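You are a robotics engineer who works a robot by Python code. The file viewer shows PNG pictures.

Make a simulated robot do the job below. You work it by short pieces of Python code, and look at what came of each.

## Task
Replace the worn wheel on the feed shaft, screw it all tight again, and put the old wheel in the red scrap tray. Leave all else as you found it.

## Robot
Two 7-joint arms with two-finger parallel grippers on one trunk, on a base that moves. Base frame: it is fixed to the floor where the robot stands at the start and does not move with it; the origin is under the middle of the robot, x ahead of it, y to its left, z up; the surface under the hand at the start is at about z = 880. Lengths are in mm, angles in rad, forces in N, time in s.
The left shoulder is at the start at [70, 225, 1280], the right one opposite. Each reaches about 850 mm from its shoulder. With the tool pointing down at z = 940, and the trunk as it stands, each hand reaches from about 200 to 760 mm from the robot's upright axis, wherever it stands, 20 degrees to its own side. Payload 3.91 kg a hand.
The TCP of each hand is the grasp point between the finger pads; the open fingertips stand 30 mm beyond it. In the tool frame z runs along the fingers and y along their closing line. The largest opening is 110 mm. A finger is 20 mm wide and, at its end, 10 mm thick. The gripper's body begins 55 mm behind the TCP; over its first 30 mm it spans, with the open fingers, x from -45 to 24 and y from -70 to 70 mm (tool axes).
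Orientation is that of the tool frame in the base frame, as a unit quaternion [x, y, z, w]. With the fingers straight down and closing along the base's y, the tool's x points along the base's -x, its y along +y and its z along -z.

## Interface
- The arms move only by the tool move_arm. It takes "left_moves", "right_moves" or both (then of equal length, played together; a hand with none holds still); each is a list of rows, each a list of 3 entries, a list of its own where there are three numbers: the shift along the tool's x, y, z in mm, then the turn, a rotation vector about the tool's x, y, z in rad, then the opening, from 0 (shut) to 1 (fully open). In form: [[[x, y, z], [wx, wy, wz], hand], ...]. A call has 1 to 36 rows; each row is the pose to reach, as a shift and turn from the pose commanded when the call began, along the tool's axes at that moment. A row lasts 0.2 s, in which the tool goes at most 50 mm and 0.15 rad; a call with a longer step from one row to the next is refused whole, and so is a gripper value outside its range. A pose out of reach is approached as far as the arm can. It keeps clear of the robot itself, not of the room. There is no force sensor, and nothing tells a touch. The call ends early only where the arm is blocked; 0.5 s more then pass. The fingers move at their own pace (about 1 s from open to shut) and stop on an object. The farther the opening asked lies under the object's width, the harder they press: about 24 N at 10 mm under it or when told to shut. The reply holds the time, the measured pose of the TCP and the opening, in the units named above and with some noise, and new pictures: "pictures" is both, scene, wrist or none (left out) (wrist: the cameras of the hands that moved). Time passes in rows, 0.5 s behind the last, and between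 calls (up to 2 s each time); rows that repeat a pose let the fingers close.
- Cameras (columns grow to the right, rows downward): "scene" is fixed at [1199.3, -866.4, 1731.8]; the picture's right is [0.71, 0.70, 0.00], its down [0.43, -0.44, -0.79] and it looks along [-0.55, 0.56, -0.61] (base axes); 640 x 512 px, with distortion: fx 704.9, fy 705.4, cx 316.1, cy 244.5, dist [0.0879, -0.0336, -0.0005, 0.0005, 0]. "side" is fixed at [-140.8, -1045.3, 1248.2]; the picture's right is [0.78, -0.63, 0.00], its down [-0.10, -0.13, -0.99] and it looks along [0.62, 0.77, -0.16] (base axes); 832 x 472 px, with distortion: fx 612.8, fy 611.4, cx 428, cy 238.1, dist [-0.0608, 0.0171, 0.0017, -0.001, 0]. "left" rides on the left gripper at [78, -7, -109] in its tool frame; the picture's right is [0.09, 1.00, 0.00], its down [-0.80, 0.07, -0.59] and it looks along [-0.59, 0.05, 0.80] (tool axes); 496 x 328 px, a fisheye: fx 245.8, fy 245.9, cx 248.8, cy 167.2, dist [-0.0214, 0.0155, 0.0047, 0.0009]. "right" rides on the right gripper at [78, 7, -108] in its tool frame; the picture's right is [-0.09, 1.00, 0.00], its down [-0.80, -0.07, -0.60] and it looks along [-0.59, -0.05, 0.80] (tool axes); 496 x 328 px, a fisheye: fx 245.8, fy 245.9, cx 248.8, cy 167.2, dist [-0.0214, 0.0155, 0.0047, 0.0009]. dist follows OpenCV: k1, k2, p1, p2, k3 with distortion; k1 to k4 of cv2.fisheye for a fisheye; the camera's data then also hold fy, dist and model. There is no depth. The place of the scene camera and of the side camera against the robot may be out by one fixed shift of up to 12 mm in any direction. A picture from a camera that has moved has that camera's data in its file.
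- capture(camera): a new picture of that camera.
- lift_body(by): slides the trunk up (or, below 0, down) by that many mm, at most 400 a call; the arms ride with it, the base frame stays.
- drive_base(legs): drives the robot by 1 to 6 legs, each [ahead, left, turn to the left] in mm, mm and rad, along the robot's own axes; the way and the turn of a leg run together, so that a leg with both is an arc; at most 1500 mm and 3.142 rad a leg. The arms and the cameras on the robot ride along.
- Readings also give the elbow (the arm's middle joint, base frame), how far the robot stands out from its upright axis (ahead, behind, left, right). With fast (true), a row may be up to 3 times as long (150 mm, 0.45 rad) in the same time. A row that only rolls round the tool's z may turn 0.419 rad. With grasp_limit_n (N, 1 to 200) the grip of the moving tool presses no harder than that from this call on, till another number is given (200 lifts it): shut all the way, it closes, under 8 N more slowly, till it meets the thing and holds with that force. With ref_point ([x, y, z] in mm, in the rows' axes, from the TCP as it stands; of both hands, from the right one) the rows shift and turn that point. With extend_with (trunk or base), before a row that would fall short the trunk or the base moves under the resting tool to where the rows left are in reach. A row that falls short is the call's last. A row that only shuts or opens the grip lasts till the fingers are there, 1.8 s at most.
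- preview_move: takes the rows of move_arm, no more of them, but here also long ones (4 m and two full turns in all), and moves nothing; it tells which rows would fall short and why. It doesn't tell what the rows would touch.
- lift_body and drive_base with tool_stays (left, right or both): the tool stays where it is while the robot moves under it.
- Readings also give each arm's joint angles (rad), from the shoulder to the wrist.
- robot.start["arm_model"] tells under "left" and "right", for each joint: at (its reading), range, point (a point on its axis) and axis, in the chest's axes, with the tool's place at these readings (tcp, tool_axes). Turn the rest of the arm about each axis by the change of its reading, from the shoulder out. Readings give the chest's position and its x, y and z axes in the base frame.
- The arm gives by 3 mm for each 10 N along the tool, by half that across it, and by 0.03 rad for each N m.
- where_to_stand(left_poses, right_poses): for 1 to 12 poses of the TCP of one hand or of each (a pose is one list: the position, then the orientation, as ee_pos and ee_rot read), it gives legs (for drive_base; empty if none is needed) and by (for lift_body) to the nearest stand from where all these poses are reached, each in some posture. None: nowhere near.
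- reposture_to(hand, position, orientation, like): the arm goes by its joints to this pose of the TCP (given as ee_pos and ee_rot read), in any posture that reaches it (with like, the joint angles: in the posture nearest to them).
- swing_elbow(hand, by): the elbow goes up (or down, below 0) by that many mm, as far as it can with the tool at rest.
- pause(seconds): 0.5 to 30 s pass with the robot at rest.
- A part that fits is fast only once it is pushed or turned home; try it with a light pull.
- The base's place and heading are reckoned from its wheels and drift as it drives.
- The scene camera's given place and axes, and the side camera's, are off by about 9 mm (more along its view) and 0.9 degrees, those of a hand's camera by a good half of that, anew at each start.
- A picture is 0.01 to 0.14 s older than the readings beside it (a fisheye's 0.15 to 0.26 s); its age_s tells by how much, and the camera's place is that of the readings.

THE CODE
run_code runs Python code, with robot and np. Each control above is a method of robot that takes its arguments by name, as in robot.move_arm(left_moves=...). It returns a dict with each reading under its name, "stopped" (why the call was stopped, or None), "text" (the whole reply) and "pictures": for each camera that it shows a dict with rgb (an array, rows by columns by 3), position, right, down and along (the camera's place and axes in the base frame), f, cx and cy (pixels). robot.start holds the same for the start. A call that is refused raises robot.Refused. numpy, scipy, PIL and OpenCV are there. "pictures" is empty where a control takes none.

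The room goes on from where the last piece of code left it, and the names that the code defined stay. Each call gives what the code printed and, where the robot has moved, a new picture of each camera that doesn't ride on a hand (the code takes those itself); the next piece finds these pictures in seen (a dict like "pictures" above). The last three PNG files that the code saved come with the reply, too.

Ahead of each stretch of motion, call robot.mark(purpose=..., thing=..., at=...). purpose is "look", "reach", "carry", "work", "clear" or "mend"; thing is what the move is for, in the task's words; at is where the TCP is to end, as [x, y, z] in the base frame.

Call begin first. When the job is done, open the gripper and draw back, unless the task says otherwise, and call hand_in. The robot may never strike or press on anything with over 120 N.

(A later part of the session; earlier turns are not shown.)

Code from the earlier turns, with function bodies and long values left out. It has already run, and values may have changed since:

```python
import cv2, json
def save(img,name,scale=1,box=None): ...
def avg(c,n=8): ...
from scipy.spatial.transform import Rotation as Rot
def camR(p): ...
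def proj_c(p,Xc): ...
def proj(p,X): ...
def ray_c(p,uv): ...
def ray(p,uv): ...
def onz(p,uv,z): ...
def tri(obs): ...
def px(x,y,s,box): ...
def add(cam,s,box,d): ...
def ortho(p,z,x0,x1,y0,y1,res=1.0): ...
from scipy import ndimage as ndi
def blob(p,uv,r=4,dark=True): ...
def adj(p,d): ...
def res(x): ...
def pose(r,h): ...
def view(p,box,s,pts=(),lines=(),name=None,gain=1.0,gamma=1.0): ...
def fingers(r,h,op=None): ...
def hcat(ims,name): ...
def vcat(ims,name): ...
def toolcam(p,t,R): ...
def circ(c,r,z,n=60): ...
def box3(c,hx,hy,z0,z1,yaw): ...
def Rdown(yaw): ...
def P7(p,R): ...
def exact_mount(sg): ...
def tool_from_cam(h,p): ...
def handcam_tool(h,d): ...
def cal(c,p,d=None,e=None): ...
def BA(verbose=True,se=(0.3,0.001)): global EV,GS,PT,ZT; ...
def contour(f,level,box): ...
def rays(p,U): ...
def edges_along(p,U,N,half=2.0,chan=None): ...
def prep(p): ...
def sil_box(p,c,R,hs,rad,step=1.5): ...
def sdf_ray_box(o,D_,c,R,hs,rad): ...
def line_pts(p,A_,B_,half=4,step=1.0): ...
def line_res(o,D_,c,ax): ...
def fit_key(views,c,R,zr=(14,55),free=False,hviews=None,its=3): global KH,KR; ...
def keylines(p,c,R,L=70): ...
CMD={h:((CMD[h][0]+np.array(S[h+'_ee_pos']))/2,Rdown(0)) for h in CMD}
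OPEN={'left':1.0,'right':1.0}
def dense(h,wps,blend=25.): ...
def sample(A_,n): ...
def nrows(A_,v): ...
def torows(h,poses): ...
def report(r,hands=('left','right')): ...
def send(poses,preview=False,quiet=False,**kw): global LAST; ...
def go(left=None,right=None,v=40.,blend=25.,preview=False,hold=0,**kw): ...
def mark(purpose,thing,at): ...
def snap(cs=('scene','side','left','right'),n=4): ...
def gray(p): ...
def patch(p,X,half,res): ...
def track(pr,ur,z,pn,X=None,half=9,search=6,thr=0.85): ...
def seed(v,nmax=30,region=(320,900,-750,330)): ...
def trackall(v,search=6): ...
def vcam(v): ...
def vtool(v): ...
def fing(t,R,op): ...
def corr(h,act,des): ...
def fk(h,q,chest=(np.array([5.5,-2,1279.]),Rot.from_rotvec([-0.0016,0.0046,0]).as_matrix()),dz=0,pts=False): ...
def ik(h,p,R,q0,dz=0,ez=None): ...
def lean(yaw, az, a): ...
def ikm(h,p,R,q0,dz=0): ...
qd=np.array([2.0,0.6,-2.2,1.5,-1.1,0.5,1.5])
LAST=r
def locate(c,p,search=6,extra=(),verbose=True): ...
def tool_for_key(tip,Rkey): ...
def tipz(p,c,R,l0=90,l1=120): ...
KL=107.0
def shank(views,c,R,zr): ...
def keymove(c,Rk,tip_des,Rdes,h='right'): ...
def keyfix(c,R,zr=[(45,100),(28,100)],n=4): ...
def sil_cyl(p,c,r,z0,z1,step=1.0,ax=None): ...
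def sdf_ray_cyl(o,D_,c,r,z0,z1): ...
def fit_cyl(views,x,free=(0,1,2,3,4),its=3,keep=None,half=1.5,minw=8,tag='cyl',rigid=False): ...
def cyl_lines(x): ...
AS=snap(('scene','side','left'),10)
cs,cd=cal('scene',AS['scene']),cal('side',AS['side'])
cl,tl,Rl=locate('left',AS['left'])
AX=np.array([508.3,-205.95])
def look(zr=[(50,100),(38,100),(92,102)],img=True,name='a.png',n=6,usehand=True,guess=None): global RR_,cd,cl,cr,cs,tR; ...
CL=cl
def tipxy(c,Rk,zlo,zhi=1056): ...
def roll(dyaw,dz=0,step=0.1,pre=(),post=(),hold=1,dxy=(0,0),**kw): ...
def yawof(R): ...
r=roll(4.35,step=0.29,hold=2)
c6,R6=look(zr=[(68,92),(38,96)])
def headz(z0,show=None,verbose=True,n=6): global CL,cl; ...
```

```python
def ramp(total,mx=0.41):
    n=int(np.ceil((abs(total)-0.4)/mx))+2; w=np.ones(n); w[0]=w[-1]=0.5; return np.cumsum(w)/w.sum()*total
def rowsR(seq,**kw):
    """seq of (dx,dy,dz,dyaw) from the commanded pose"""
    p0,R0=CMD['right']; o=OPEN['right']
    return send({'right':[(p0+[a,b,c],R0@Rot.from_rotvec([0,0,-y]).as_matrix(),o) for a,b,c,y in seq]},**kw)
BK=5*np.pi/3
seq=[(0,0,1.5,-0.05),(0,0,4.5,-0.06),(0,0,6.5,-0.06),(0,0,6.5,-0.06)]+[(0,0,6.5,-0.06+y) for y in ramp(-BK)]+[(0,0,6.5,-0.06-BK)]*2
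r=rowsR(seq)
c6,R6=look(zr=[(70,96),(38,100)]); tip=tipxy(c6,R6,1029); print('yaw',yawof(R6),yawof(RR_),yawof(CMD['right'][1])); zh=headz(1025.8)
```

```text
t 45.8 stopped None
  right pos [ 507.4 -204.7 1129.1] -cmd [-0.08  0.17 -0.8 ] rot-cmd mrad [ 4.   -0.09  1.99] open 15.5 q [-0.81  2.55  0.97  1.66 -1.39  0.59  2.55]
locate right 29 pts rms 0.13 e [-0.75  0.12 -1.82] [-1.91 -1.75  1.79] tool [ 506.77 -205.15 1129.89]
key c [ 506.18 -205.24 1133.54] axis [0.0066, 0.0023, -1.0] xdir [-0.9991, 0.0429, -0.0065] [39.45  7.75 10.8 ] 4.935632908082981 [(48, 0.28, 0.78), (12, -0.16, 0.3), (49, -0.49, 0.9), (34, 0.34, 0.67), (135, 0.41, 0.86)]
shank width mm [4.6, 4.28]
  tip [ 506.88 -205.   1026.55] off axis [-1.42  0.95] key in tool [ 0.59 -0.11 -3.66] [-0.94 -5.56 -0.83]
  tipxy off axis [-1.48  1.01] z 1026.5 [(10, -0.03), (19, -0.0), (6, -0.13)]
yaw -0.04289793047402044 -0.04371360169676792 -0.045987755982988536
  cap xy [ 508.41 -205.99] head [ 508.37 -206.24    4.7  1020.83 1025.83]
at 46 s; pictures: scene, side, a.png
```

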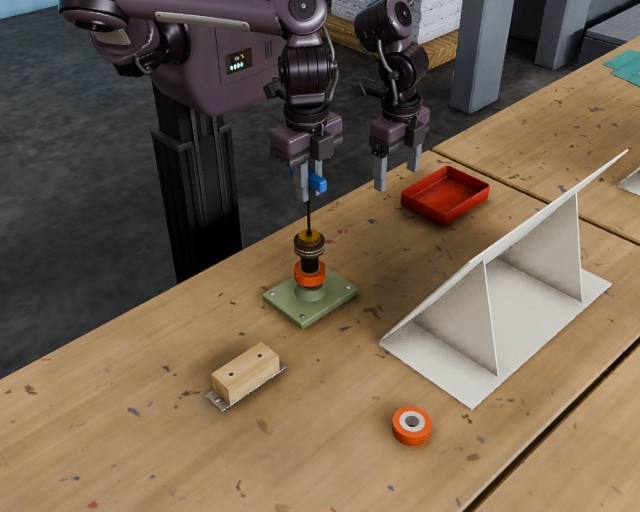

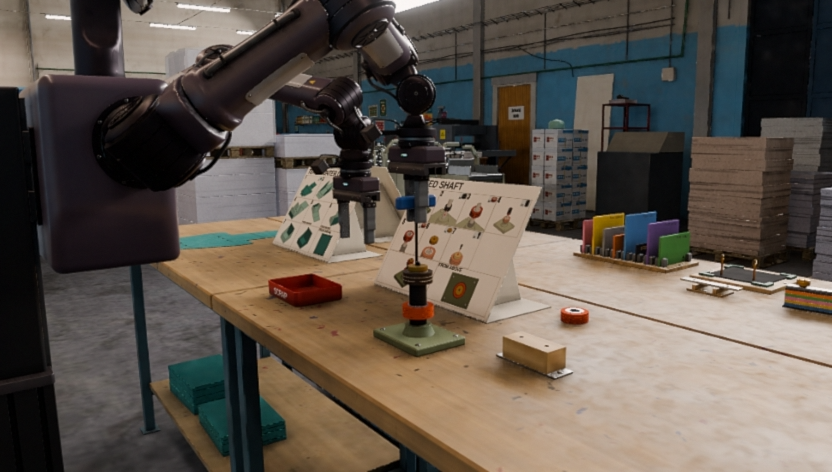

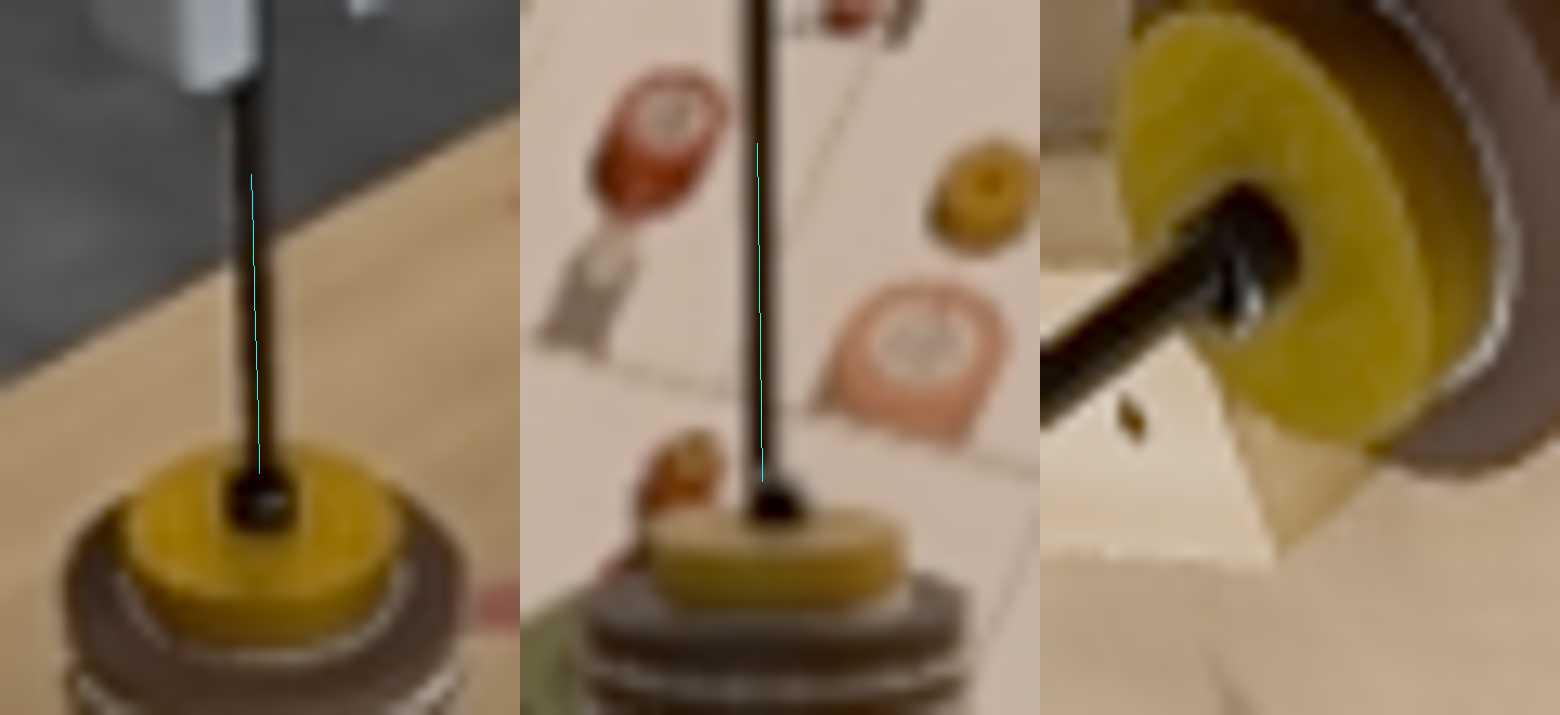

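```python
CK=np.array([0.6,-0.2,-3.8]); RK=Rot.from_rotvec([-0.002,-0.006,0.0]).as_matrix()
SOCK=np.array([508.2,-206.2])
import io,contextlib
def quiet(f,*a,**k):
    with contextlib.redirect_stdout(io.StringIO()): return f(*a,**k)
def tipnow(zh,img=False,name='a.png'):
    global cs,cd,cl
    A=snap(('scene','side'),5); cs,cd=cal('scene',A['scene']),cal('side',A['side'])
    t,R=pose(LAST,'right'); R=CMD['right'][1]; c=t+R@CK+[0,0,0.6]; Rk=R@RK
    zt=c[2]-KL
    c,Rk=quiet(fit_key,[cs,cd],c,Rk,zr=[(zt+KL-1056,min(100,zt+KL-zh-7)),(38,min(100,zt+KL-zh-3))],its=3)
    tip0=c+Rk[:,2]*KL; Rk2=R@RK
    tip=quiet(tipxy,tip0-Rk2[:,2]*KL,Rk2,max(zh+2,tip0[2]))
    print('  tip off socket',tip[:2]-SOCK,'z %.2f'%tip[2],'depth %.2f'%(zh-tip[2]),'key yaw-cmd %.3f'%((yawof(Rk)-yawof(R)+np.pi)%(2*np.pi)-np.pi),'cmd',CMD['right'][0],'read-cmd',t-CMD['right'][0],'open',LAST['right_opening'])
    if img:
        cl=dict(CL); cl['rgb']=avg('left',5)['rgb']; cl.pop('_sp',None); cl.pop('_g',None)
        hcat([view(cs,(289,195,329,250),13,gamma=0.7),view(cd,(398,225,438,280),13,gamma=0.7),view(cl,(0,100,40,155),13,gamma=0.55)],name)
    return tip
r=rowsR([(1.1,-0.9,0,0),(1.1,-0.9,-1.5,0),(1.1,-0.9,-3.5,0),(1.1,-0.9,-5.5,0),(1.1,-0.9,-6,0)],quiet=True)
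tip=tipnow(zh,True)
```

```text
tip off socket [-0.19 -0.02] z 1025.21 depth 0.62 key yaw-cmd 0.007 cmd [ 508.58 -205.77 1123.9 ] read-cmd [-0.18 -0.63  4.9 ] open 15.5
at 47 s; pictures: scene, side, a.png
```

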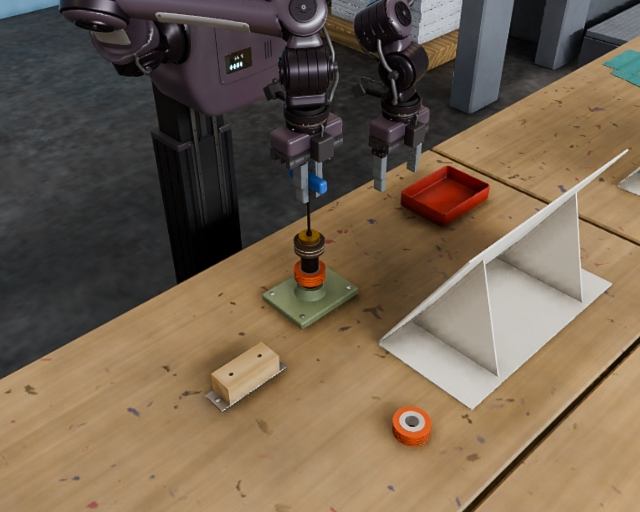

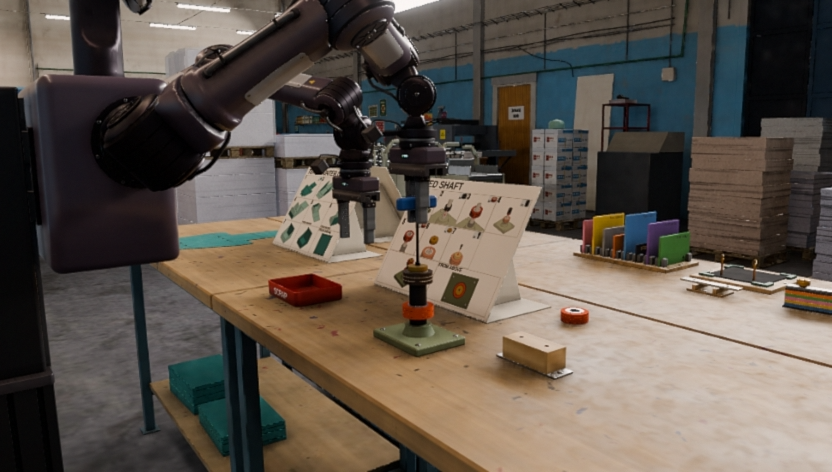

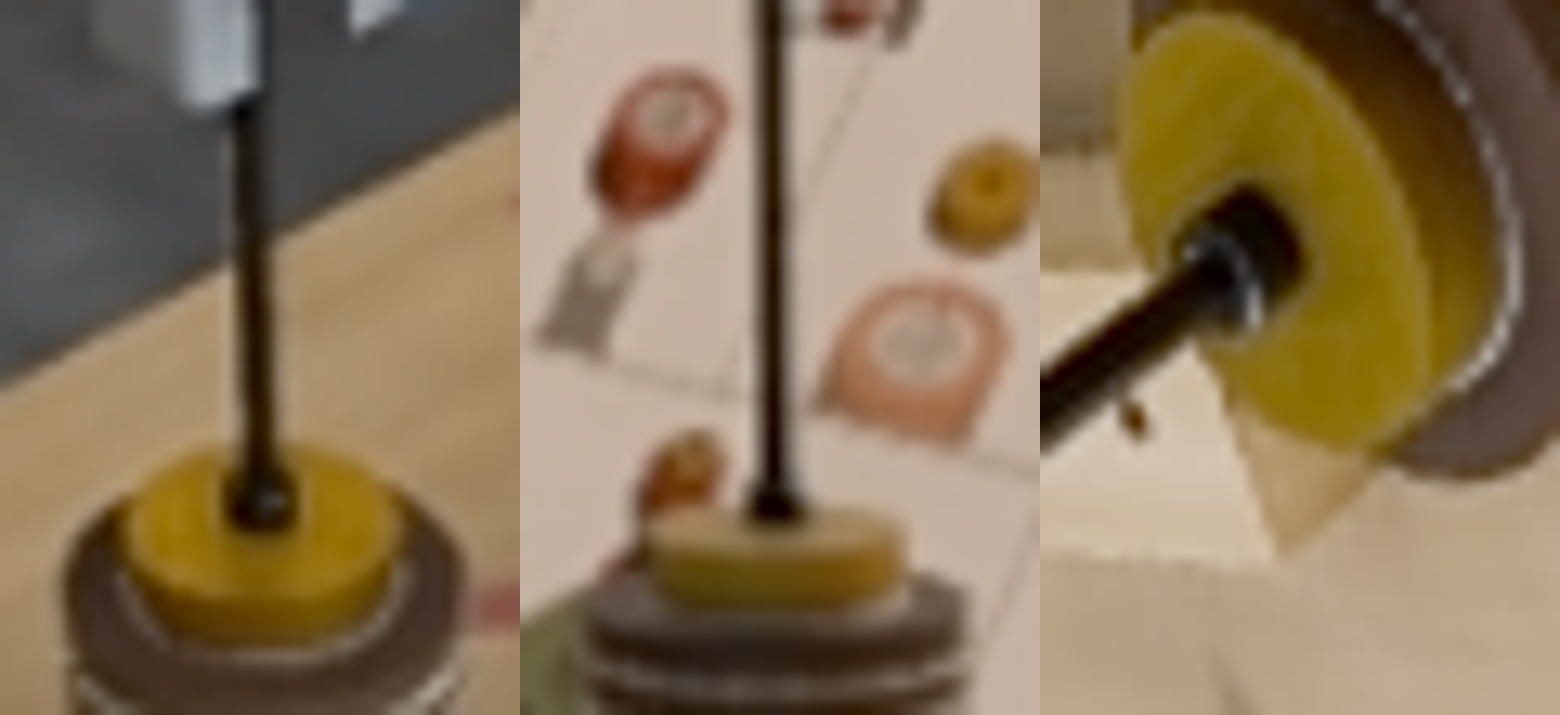

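```python
r=rowsR([(0,0,0.5,-0.06),(0,0,0.5,-0.13),(0,0,0.5,-0.2),(0,0,0.5,-0.27)],quiet=True)
tip=tipnow(zh,True); print(yawof(CMD['right'][1]),LAST['right_joint angles'])
```

```text
tip off socket [-0.1   0.02] z 1022.67 depth 3.16 key yaw-cmd 0.038 cmd [ 508.58 -205.77 1124.4 ] read-cmd [ 0.32 -0.63  0.9 ] open 15.5
-0.31598775598298856 [-0.834, 2.545, 0.988, 1.655, -1.403, 0.574, 2.81]
at 48 s; pictures: scene, side, a.png
```

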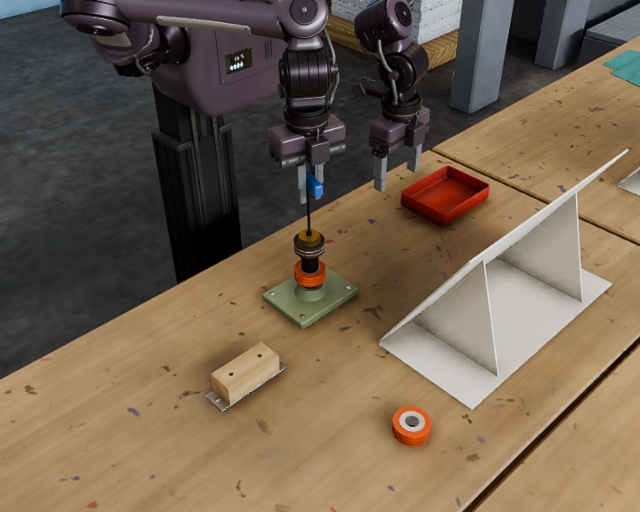

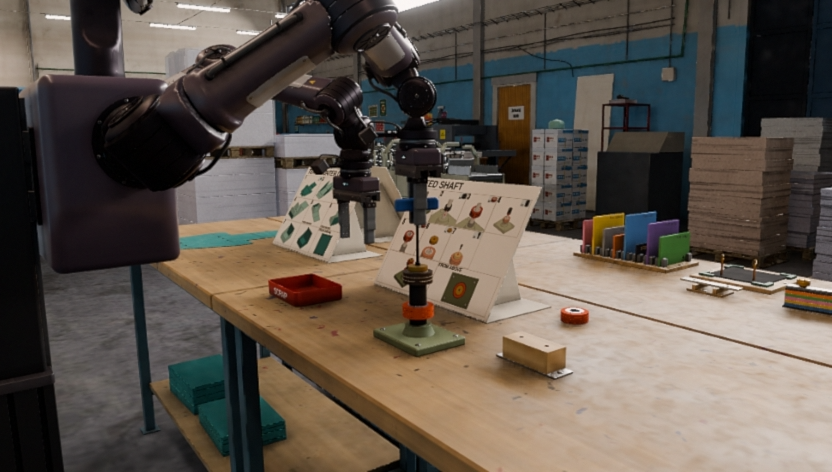

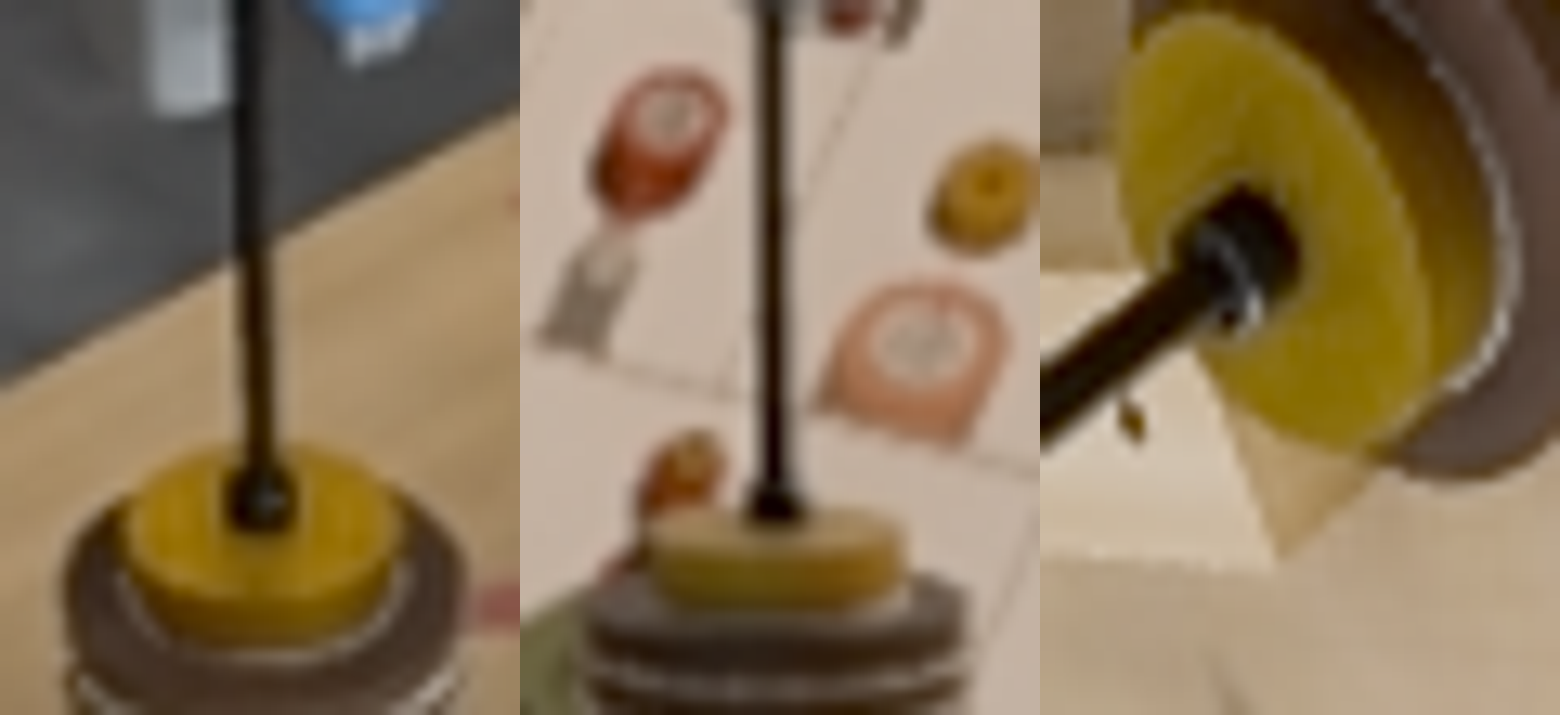

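```python
HZ=[1025.2,1025.8]
def stroke_back(fw,pre=()):
    """optional seating rows, anticlockwise stroke, lift, wind back"""
    seq=list(pre); x,y,z,a=seq[-1] if seq else (0,0,0,0)
    seq+=[(x,y,z,a+s) for s in ramp(fw)]; a+=fw
    rowsR(seq,quiet=True)
    if LAST['stopped']: return
    print('  end of stroke: read-cmd',pose(LAST,'right')[0]-CMD['right'][0],'open',LAST['right_opening'],'j7',LAST['right_joint angles'][6])
    seq=[(0,0,2.0,-0.08),(0,0,5.5,-0.12),(0,0,7.8,-0.12),(0,0,7.8,-0.12)]+[(0,0,7.8,-0.12+s) for s in ramp(-BK-0.03)]
    rowsR(seq,quiet=True)
stroke_back(5.5)
zh=headz(HZ[-1]+0.65); HZ.append(zh); tip=tipnow(zh,True); print(HZ,yawof(CMD['right'][1]))
```

```text
end of stroke: read-cmd [-1.28  0.17  1.3 ] open 15.5 j7 -2.663
  cap xy [ 508.42 -206.1 ] head [ 508.32 -206.35    4.7  1021.45 1026.45]
  tip off socket [-0.5   1.21] z 1029.75 depth -3.30 key yaw-cmd 0.028 cmd [ 508.58 -205.77 1132.2 ] read-cmd [-1.58  0.17  0.6 ] open 15.5
[1025.2, 1025.8, np.float64(1026.4491988008285)] -0.20197551196597763
at 55 s; pictures: scene, side, a.png
```

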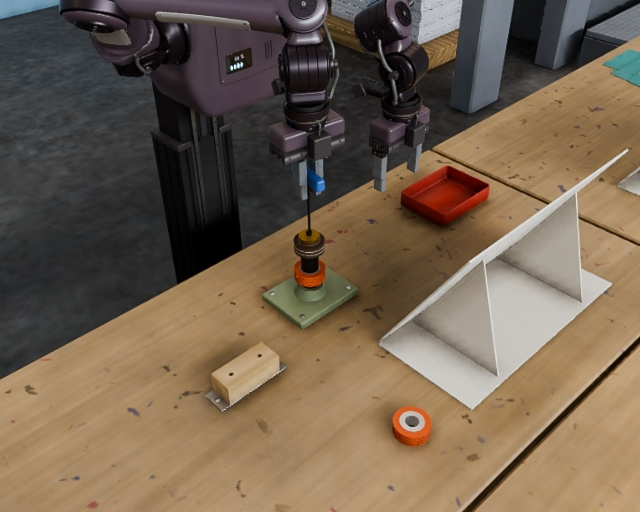

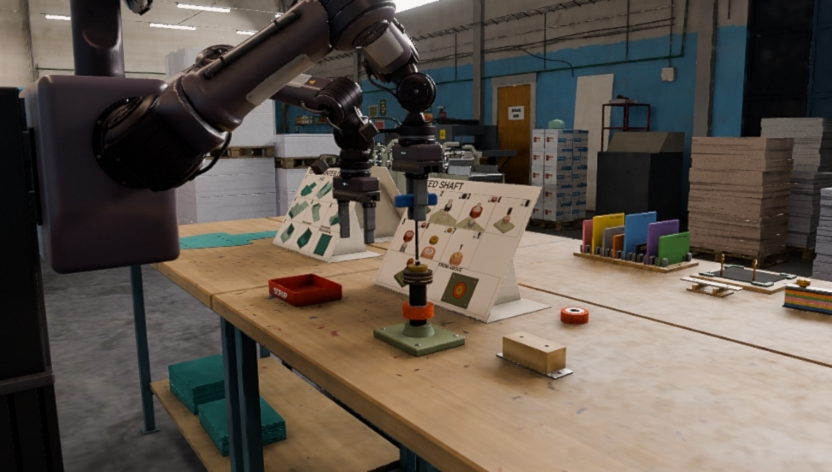

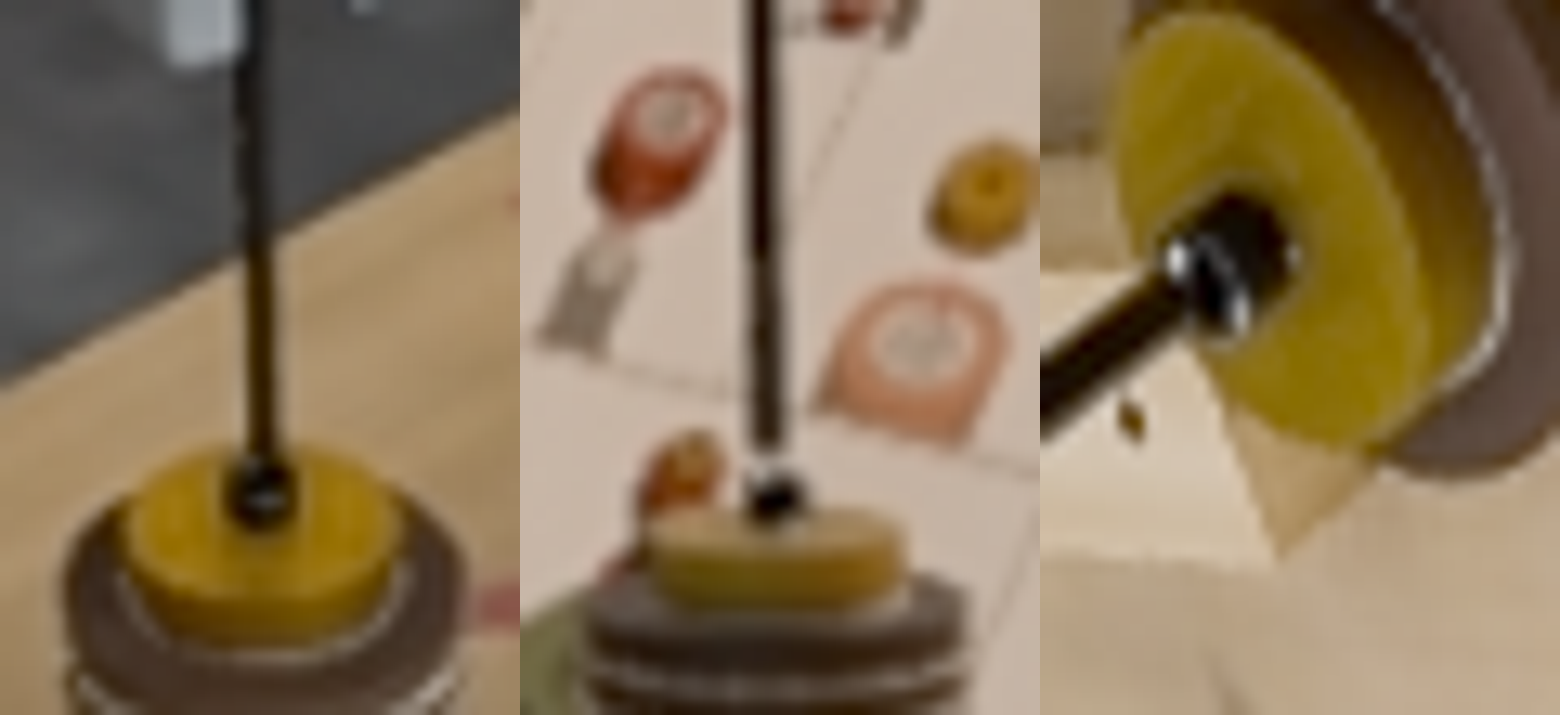

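```python
def seat(tip,zh,sgn=-1,g=0.55,tw=0.11):
    d=(SOCK-tip[:2])*g; zc=zh+98.6-CMD['right'][0][2]   # commanded TCP height for the seated key
    rowsR([(d[0],d[1],zc*0.15,0),(d[0],d[1],zc*0.5,0),(d[0],d[1],zc*0.85,sgn*tw*0.3),(d[0],d[1],zc,sgn*tw*0.7),(d[0],d[1],zc,sgn*tw)],quiet=True)
    return tipnow(zh)
tip=seat(tip,zh)
if zh-tip[2]>2 or np.linalg.norm(tip[:2]-SOCK)<0.6:
    stroke_back(5.5)
    zh=headz(HZ[-1]+0.65); HZ.append(round(zh,2)); tip=tipnow(zh,True); print(HZ,yawof(CMD['right'][1]))
```

```text
tip off socket [-0.22 -0.26] z 1023.46 depth 2.99 key yaw-cmd 0.023 cmd [ 508.86 -206.43 1125.05] read-cmd [-0.26  0.03  1.25] open 15.5
  end of stroke: read-cmd [-0.26 -0.67  1.25] open 15.5 j7 -2.684
  cap xy [ 508.38 -206.24] head [ 508.49 -206.49    4.7  1020.79 1025.79]
  tip off socket [ 0.82 -1.02] z 1030.12 depth -4.33 key yaw-cmd 0.022 cmd [ 508.86 -206.43 1132.85] read-cmd [ 2.04 -0.27 -0.25] open 15.5
[1025.2, 1025.8, np.float64(1026.4491988008285), np.float64(1025.79)] -0.1979632679489668
at 64 s; pictures: scene, side, a.png
```

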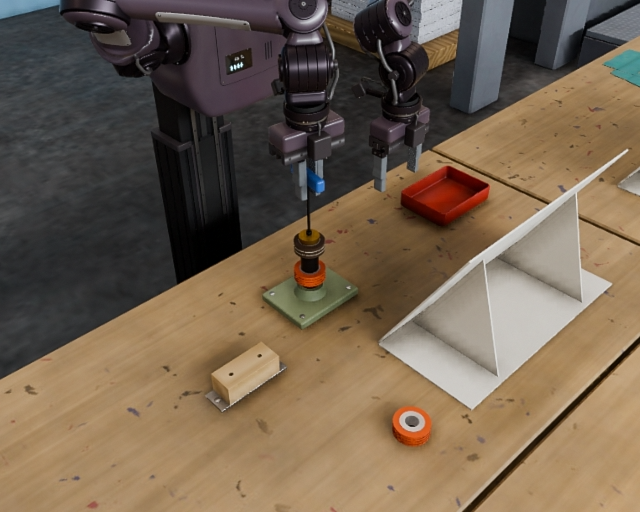

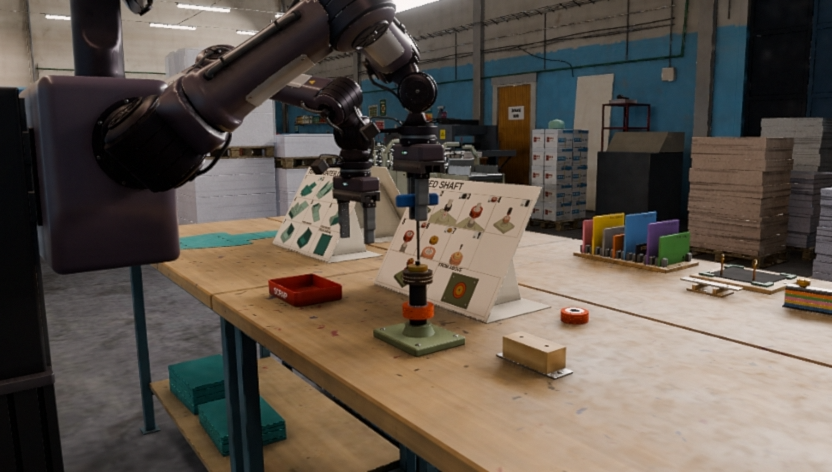

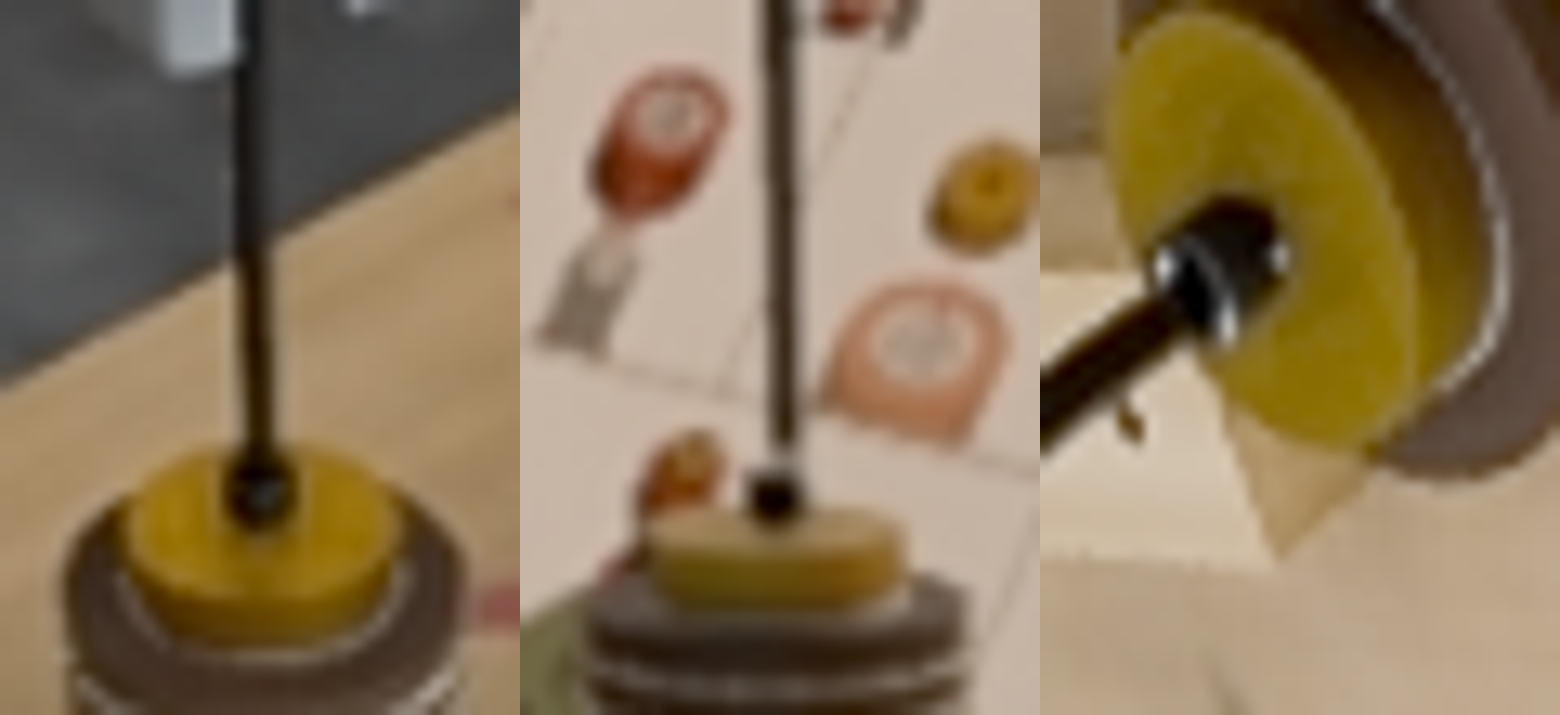

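```python
def headz(z0,show=None,verbose=True,n=6):
    global cl,CL
    cl,_,_=locate('left',avg('left',n),search=4,verbose=False); CL=cl
    def clear(p,U,w):
        a,b=proj(p,[[AX[0],AX[1],z0-1],[AX[0],AX[1],z0+20]]); t=(b-a)/np.linalg.norm(b-a); d=U-a
        return ~((d@t>0)&(np.abs(d@[t[1],-t[0]])<w))
    cp=quiet(fit_cyl,[cl],[AX[0],AX[1],18,1011.5,1020.2],free=(0,1),keep=lambda i,U,Q:clear(cl,U,6)&(Q[:,2]>1019))
    # area match: dark head and shank on the yellow cap
    x0,y0,x1,y1=4,104,30,130; ss=4; best=[]
    g=cl['rgb'][y0:y1,x0:x1].astype(float); yl=(g[...,0]+g[...,1])/2-g[...,2]
    def mask(X):
        m=np.zeros(((y1-y0)*ss,(x1-x0)*ss),np.uint8); U=(proj(cl,X)-[x0,y0]+0.5)*ss-0.5
        cv2.fillConvexPoly(m,(cv2.convexHull(U.astype(np.float32))*16).astype(np.int32),1,shift=4); return m
    dn=lambda m:cv2.GaussianBlur(cv2.resize(m.astype(np.float32),(x1-x0,y1-y0),interpolation=cv2.INTER_AREA),(0,0),0.8)
    valid=dn(mask(circ(cp[:2],16,1020.2)))>0.98
    yy,xx=np.mgrid[y0:y1,x0:x1]; valid&=clear(cl,np.c_[xx.ravel(),yy.ravel()].astype(float),3.5).reshape(valid.shape)
    c=cp[:2]+[-0.1,-0.25]
    for z in np.arange(1024.5,1036,0.1):
        m=dn(mask(np.vstack([circ(c,4.4,z),circ(c,4.4,z-5)]))|mask(np.vstack([circ(c,2.5,z-5),circ(c,2.5,1020.2)])))
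        A_=np.c_[m[valid],np.ones(valid.sum())]; k=np.linalg.lstsq(A_,yl[valid],rcond=None)[0]; best.append((np.mean((A_@k-yl[valid])**2),z))
    e,z=min(best)
    if verbose: print('  cap xy',cp[:2],'head z %.2f err %.1f'%(z,e))
    if show: view(cl,(0,92,45,137),16,lines=cyl_lines([c[0],c[1],4.4,z-5,z])+[circ(cp[:2],18,1020.2)],gamma=0.55,name=show)
    return float(z)
zh=headz(1027.1,'a.png')
```

```text
cap xy [ 508.37 -206.23] head z 1025.60 err 45.7
at 64 s; pictures: a.png
```

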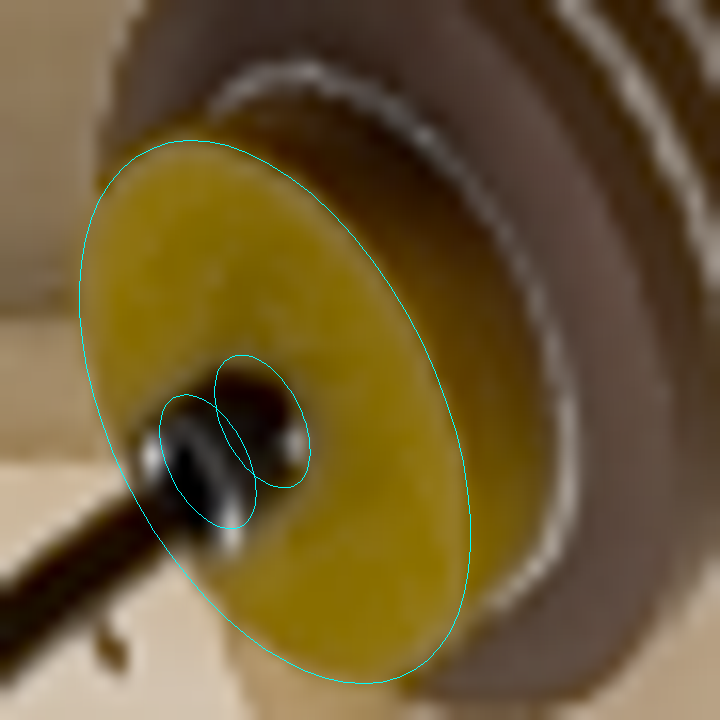

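```python
REFL,_,_=locate('left',AS['left'],verbose=False); REFS=cal('scene',AS['scene'])
def billboard(p,z,c=None,wu=5.5,v0=-3.5,v1=1.5):
    c=np.r_[AX if c is None else c,z]; d=c-p['position']; d/=np.linalg.norm(d); e1=np.cross(d,[0,0,1.]); e1/=np.linalg.norm(e1); e2=np.cross(e1,d)
    a,b=np.meshgrid(np.arange(-wu,wu+.01,0.5),np.arange(v0,v1+.01,0.5)); U=proj(p,c+a.ravel()[:,None]*e1+b.ravel()[:,None]*e2); prep(p)
    return sum(ndi.map_coordinates(p['_sp'][k],[U[:,1],U[:,0]],order=3,prefilter=False)*w for k,w in enumerate((.3,.59,.11)))
def headz(z0=None,show=None,verbose=True,n=6):
    global cl,CL
    cl,_,_=locate('left',avg('left',n),search=4,verbose=False); CL=cl; ps=cal('scene',avg('scene',n)); out=[]
    zs=np.arange(1024,1038,0.05)
    for pr_,pn,kw in((REFL,cl,dict(v0=-3.5,v1=1.5)),(REFS,ps,dict(v0=-6,v1=2))):
        a=billboard(pr_,1025.2,**kw); sc=[np.corrcoef(a,billboard(pn,z,**kw))[0,1] for z in zs]; out.append((round(float(zs[np.argmax(sc)]),2),round(float(max(sc)),2)))
    if verbose: print('  head z (left, scene)',out)
    return out[0][0] if out[0][1]>0.7 else out[1][0]
zh=headz(); HZ[-1]=zh
```

```text
head z (left, scene) [(1027.55, 0.95), (1027.4, 0.97)]
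at 64 s; pictures: none, as the robot has not moved
```

```python
def cycle():
    global tip,zh
    tip=seat(tip,zh-0.2)
    if not(zh-tip[2]>2 or np.linalg.norm(tip[:2]-SOCK)<0.6): print('not seated'); return False
    stroke_back(5.5)
    z=headz(); HZ.append(z); d=z-zh; zh=z; tip=tipnow(zh,True)
    return 0.4<d<1.15 and not LAST['stopped']
for i in range(2):
    if not cycle(): break
print(HZ,yawof(CMD['right'][1]))
```

```text
tip off socket [-0.3 -0. ] z 1024.48 depth 2.87 key yaw-cmd 0.013 cmd [ 508.4  -205.88 1125.95] read-cmd [-0.4  -0.62  1.45] open 15.4
  end of stroke: read-cmd [0.1  0.38 1.55] open 15.4 j7 -2.679
  head z (left, scene) [(1028.15, 0.95), (1028.3, 0.93)]
  tip off socket [1.57 0.07] z 1030.34 depth -2.19 key yaw-cmd 0.018 cmd [ 508.4  -205.88 1133.75] read-cmd [ 1.6   0.58 -0.15] open 15.4
  tip off socket [-0.41 -0.38] z 1025.40 depth 2.55 key yaw-cmd 0.015 cmd [ 507.54 -205.91 1126.55] read-cmd [ 0.86 -1.89  1.25] open 15.4
  end of stroke: read-cmd [-0.44  0.71  0.65] open 15.4 j7 -2.686
  head z (left, scene) [(1029.2, 0.74), (1029.25, 0.96)]
  tip off socket [-1.88  0.73] z 1031.56 depth -2.36 key yaw-cmd -0.002 cmd [ 507.54 -205.91 1134.35] read-cmd [-0.94  0.31  0.05] open 15.5
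[1025.2, 1025.8, np.float64(1026.4491988008285), 1027.55, 1028.15, 1029.2] -0.18993877991494482
at 82 s; pictures: scene, side, a.png
```

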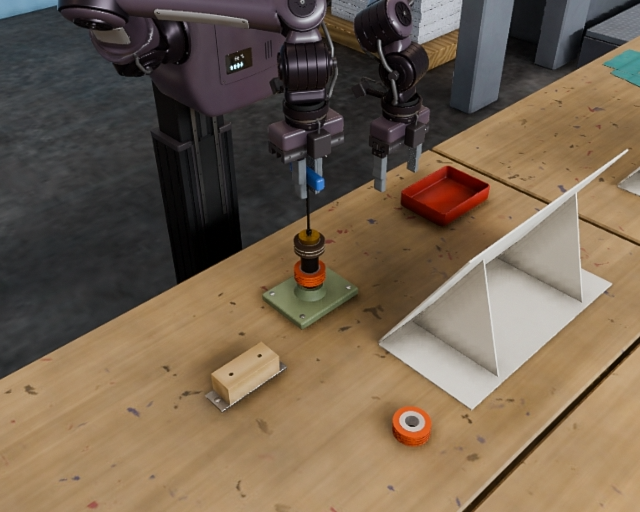

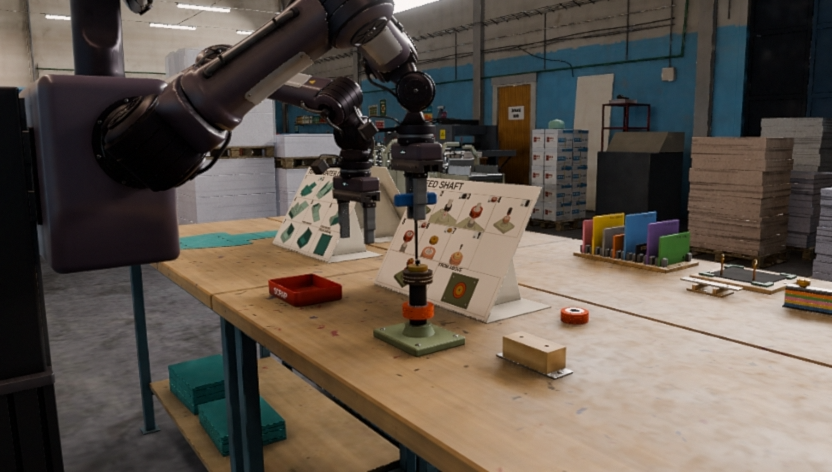

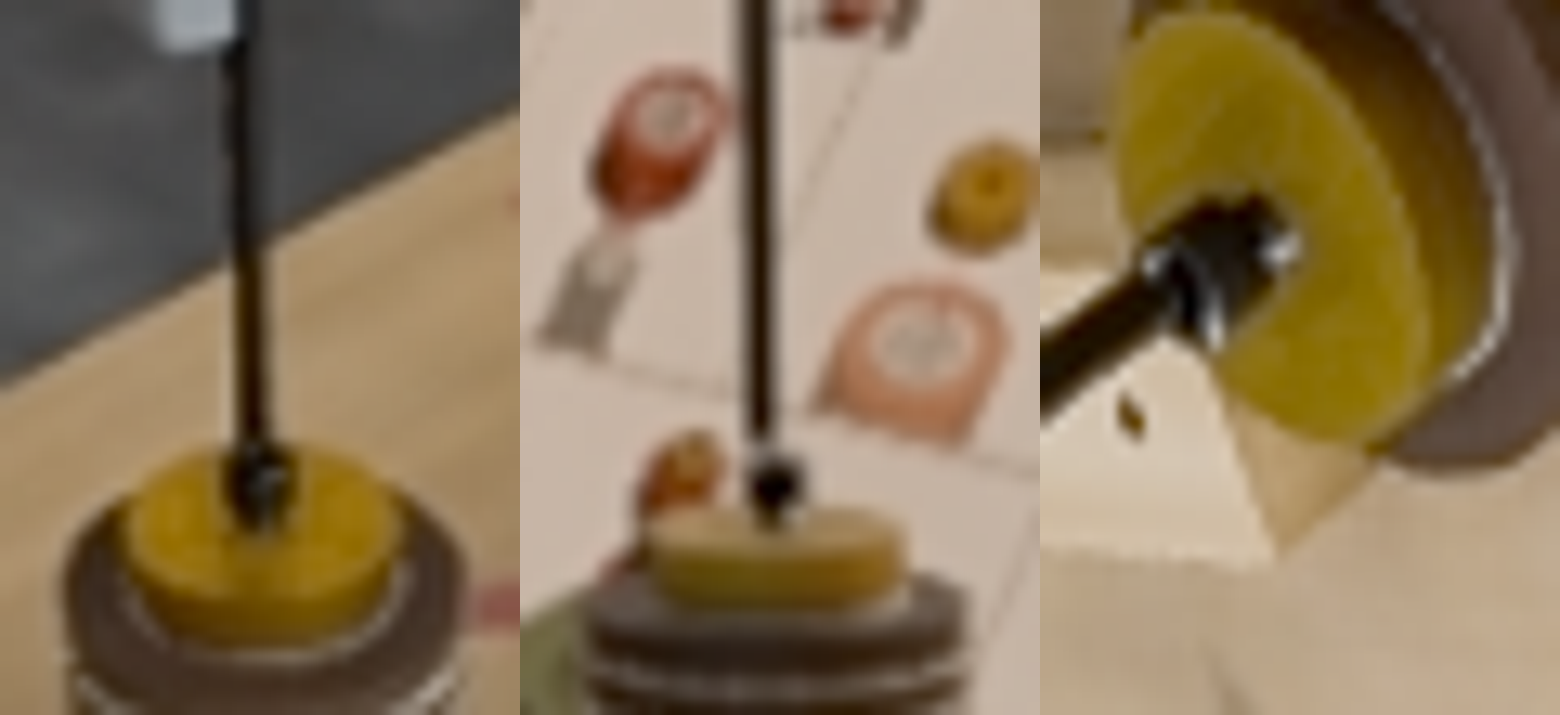

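```python
for i in range(1):
    if not cycle(): break
print(HZ,yawof(CMD['right'][1]))
```

```text
tip off socket [-0.7  -0.41] z 1025.99 depth 3.01 key yaw-cmd -0.006 cmd [ 508.57 -206.32 1127.6 ] read-cmd [-0.77 -0.28  1.4 ] open 15.5
  end of stroke: read-cmd [ 0.43 -0.28  1.  ] open 15.5 j7 -2.702
  head z (left, scene) [(1029.1, 0.94), (1028.7, 0.96)]
  tip off socket [-0.65 -0.01] z 1032.28 depth -3.18 key yaw-cmd 0.012 cmd [ 508.57 -206.32 1135.4 ] read-cmd [ 0.63 -0.08 -0.6 ] open 15.5
[1025.2, 1025.8, np.float64(1026.4491988008285), 1027.55, 1028.15, 1029.2, 1029.1] -0.18592653589793393
at 90 s; pictures: scene, side, a.png
```

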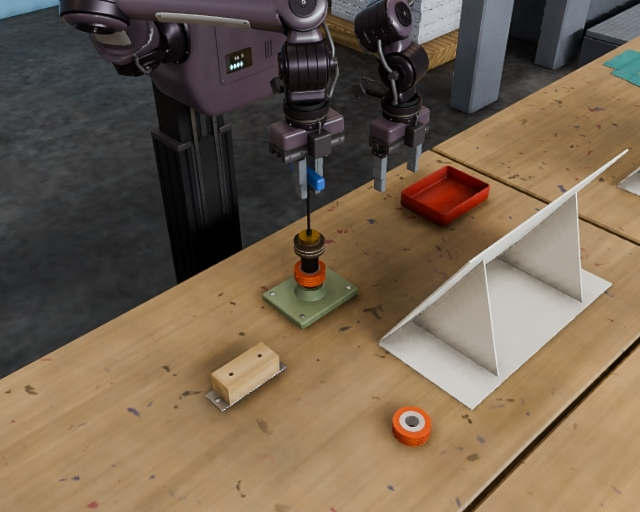

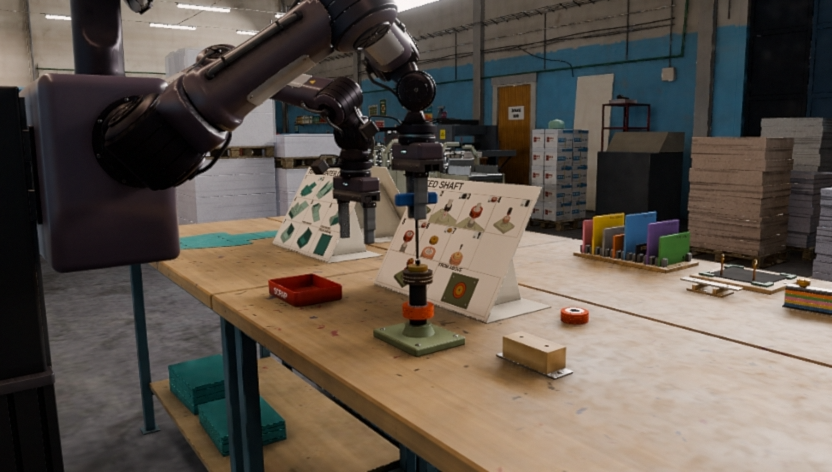

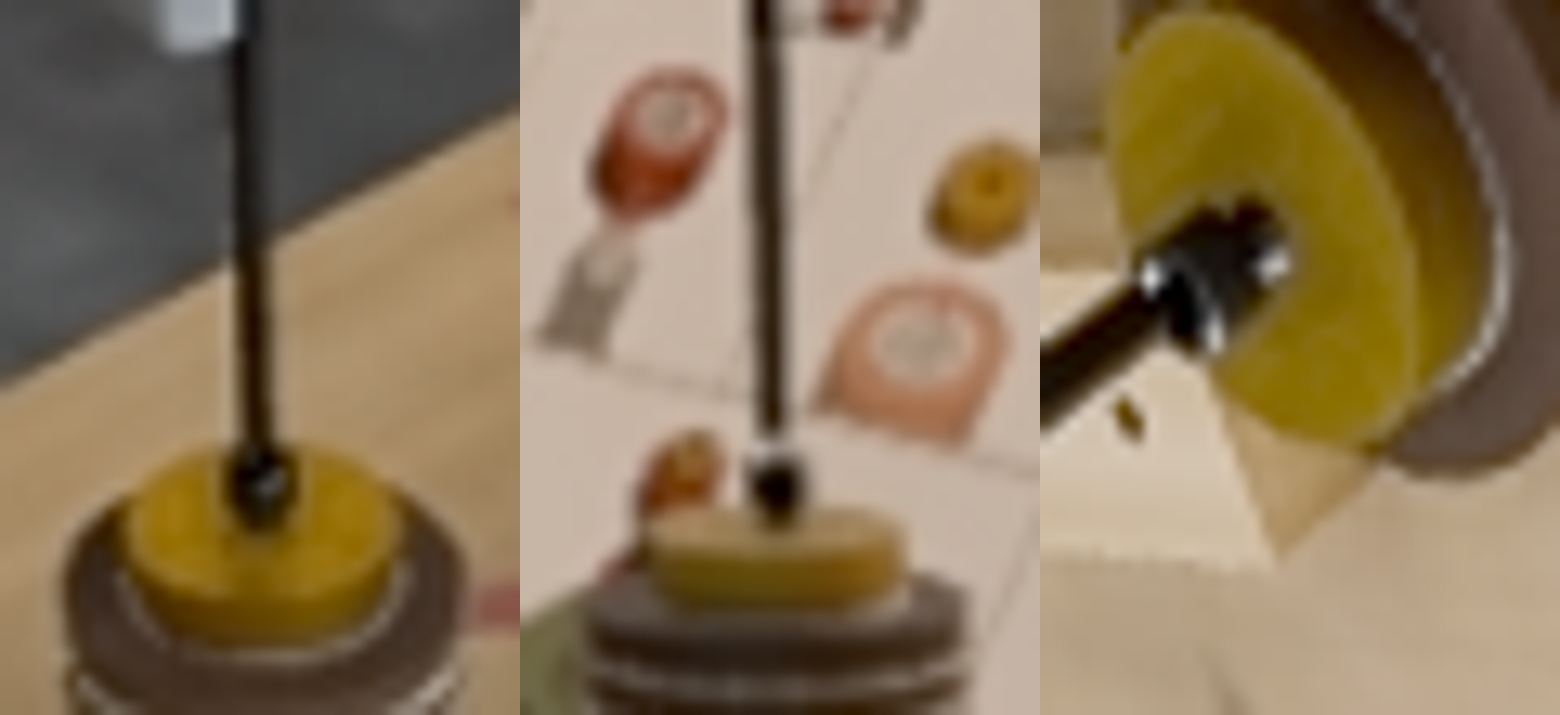

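```python
ql=np.array(LAST['left_joint angles']); qr=np.array(LAST['right_joint angles']); print(ql,qr,LAST['chest position'])
for dz in(-35,-80):
    for nm,p,R in [('cap',[508.3,-206,1042],Rdown(-0.8)),('cap up',[508.3,-206,1070],Rdown(-0.8)),('wheel',[508.3,-206,1020],Rdown(-0.8)),('wheel lean15',[500,-198,1015],lean(-0.8,-0.8,0.26)),('wheel up lean15',[500,-198,1060],lean(-0.8,-0.8,0.26)),('park',[490,-90,911],Rdown(-0.8)),('tray',[497,210,915],Rdown(-0.3)),('tray lean',[497,210,915],lean(0,0,0.26))]:
        q,e,mg=ikm('left',np.array(p,float),R,ql,dz); print(dz,'L',nm,'err %.1f'%e,mg,q)
    for nm,p,R in [('park',[490,-90,911],Rdown(0.3)),('park2',[420,-120,911],Rdown(0.3)),('h2',[581,-390,950],Rdown(0.3))]:
        q,e,mg=ikm('right',np.array(p,float),R,qd,dz); print(dz,'R dual',nm,'err %.1f'%e,mg,q)
```

```text
[ 2.11  0.11 -2.06  1.44 -1.23  0.58  2.87] [-0.83  2.54  1.01  1.65 -1.43  0.58  2.67] [6.7, -1.6, 1246.3]
-35 L cap err 42.0 0.0 [ 1.85 -0.4  -1.82  0.84 -1.38  0.41  2.04]
-35 L cap up err 43.2 0.0 [ 1.96 -0.4  -1.89  0.88 -1.33  0.56  2.09]
-35 L wheel err 41.5 0.0 [ 1.77 -0.4  -1.78  0.81 -1.4   0.32  2.01]
-35 L wheel lean15 err 0.0 0.08 [ 1.73 -0.3  -1.7   1.   -1.27  0.09  2.11]
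-35 L wheel up lean15 err 0.0 0.08 [ 1.84 -0.31 -1.71  1.   -1.3   0.2   2.13]
-35 L park err 0.0 0.15 [ 1.69 -0.19 -2.03  1.13 -1.18  0.31  2.13]
-35 L tray err 0.0 0.25 [ 1.79  0.68 -2.09  1.66 -1.18  0.13  2.23]
-35 L tray lean err 0.0 0.25 [ 1.69  0.85 -1.96  1.87 -1.12 -0.23  2.56]
-35 R dual park err 0.0 0.25 [ 1.79  0.35 -2.11  1.61 -1.1   0.19  2.52]
-35 R dual park2 err 0.0 0.25 [ 1.85  0.52 -2.15  1.93 -1.07  0.08  2.63]
-35 R dual h2 err 0.0 0.25 [ 1.86  0.71 -2.29  1.11 -1.18  0.43  1.68]
-80 L cap err 44.1 0.0 [ 2.04 -0.4  -1.96  0.92 -1.26  0.67  2.14]
-80 L cap up err 45.8 0.0 [ 2.19 -0.4  -2.09  1.   -1.07  0.86  2.29]
-80 L wheel err 42.9 0.0 [ 1.94 -0.4  -1.87  0.87 -1.34  0.53  2.08]
-80 L wheel lean15 err 0.0 0.08 [ 1.84 -0.31 -1.71  1.   -1.3   0.2   2.13]
-80 L wheel up lean15 err 0.4 0.08 [ 1.96 -0.32 -1.72  0.99 -1.32  0.33  2.14]
-80 L park err 0.0 0.15 [ 1.8  -0.17 -2.01  1.19 -1.21  0.38  2.15]
-80 L tray err 0.0 0.25 [ 1.93  0.68 -2.14  1.71 -1.2   0.23  2.27]
-80 L tray lean err 0.0 0.25 [ 1.89  0.84 -2.06  1.93 -1.14 -0.12  2.63]
-80 R dual park err 0.0 0.25 [ 1.88  0.38 -2.07  1.65 -1.16  0.26  2.53]
-80 R dual park2 err 0.0 0.25 [ 1.9   0.57 -2.05  1.97 -1.19  0.14  2.64]
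-80 R dual h2 err 0.0 0.15 [ 1.96  0.71 -2.32  1.13 -1.25  0.47  1.66]
at 90 s; pictures: none, as the robot has not moved
```

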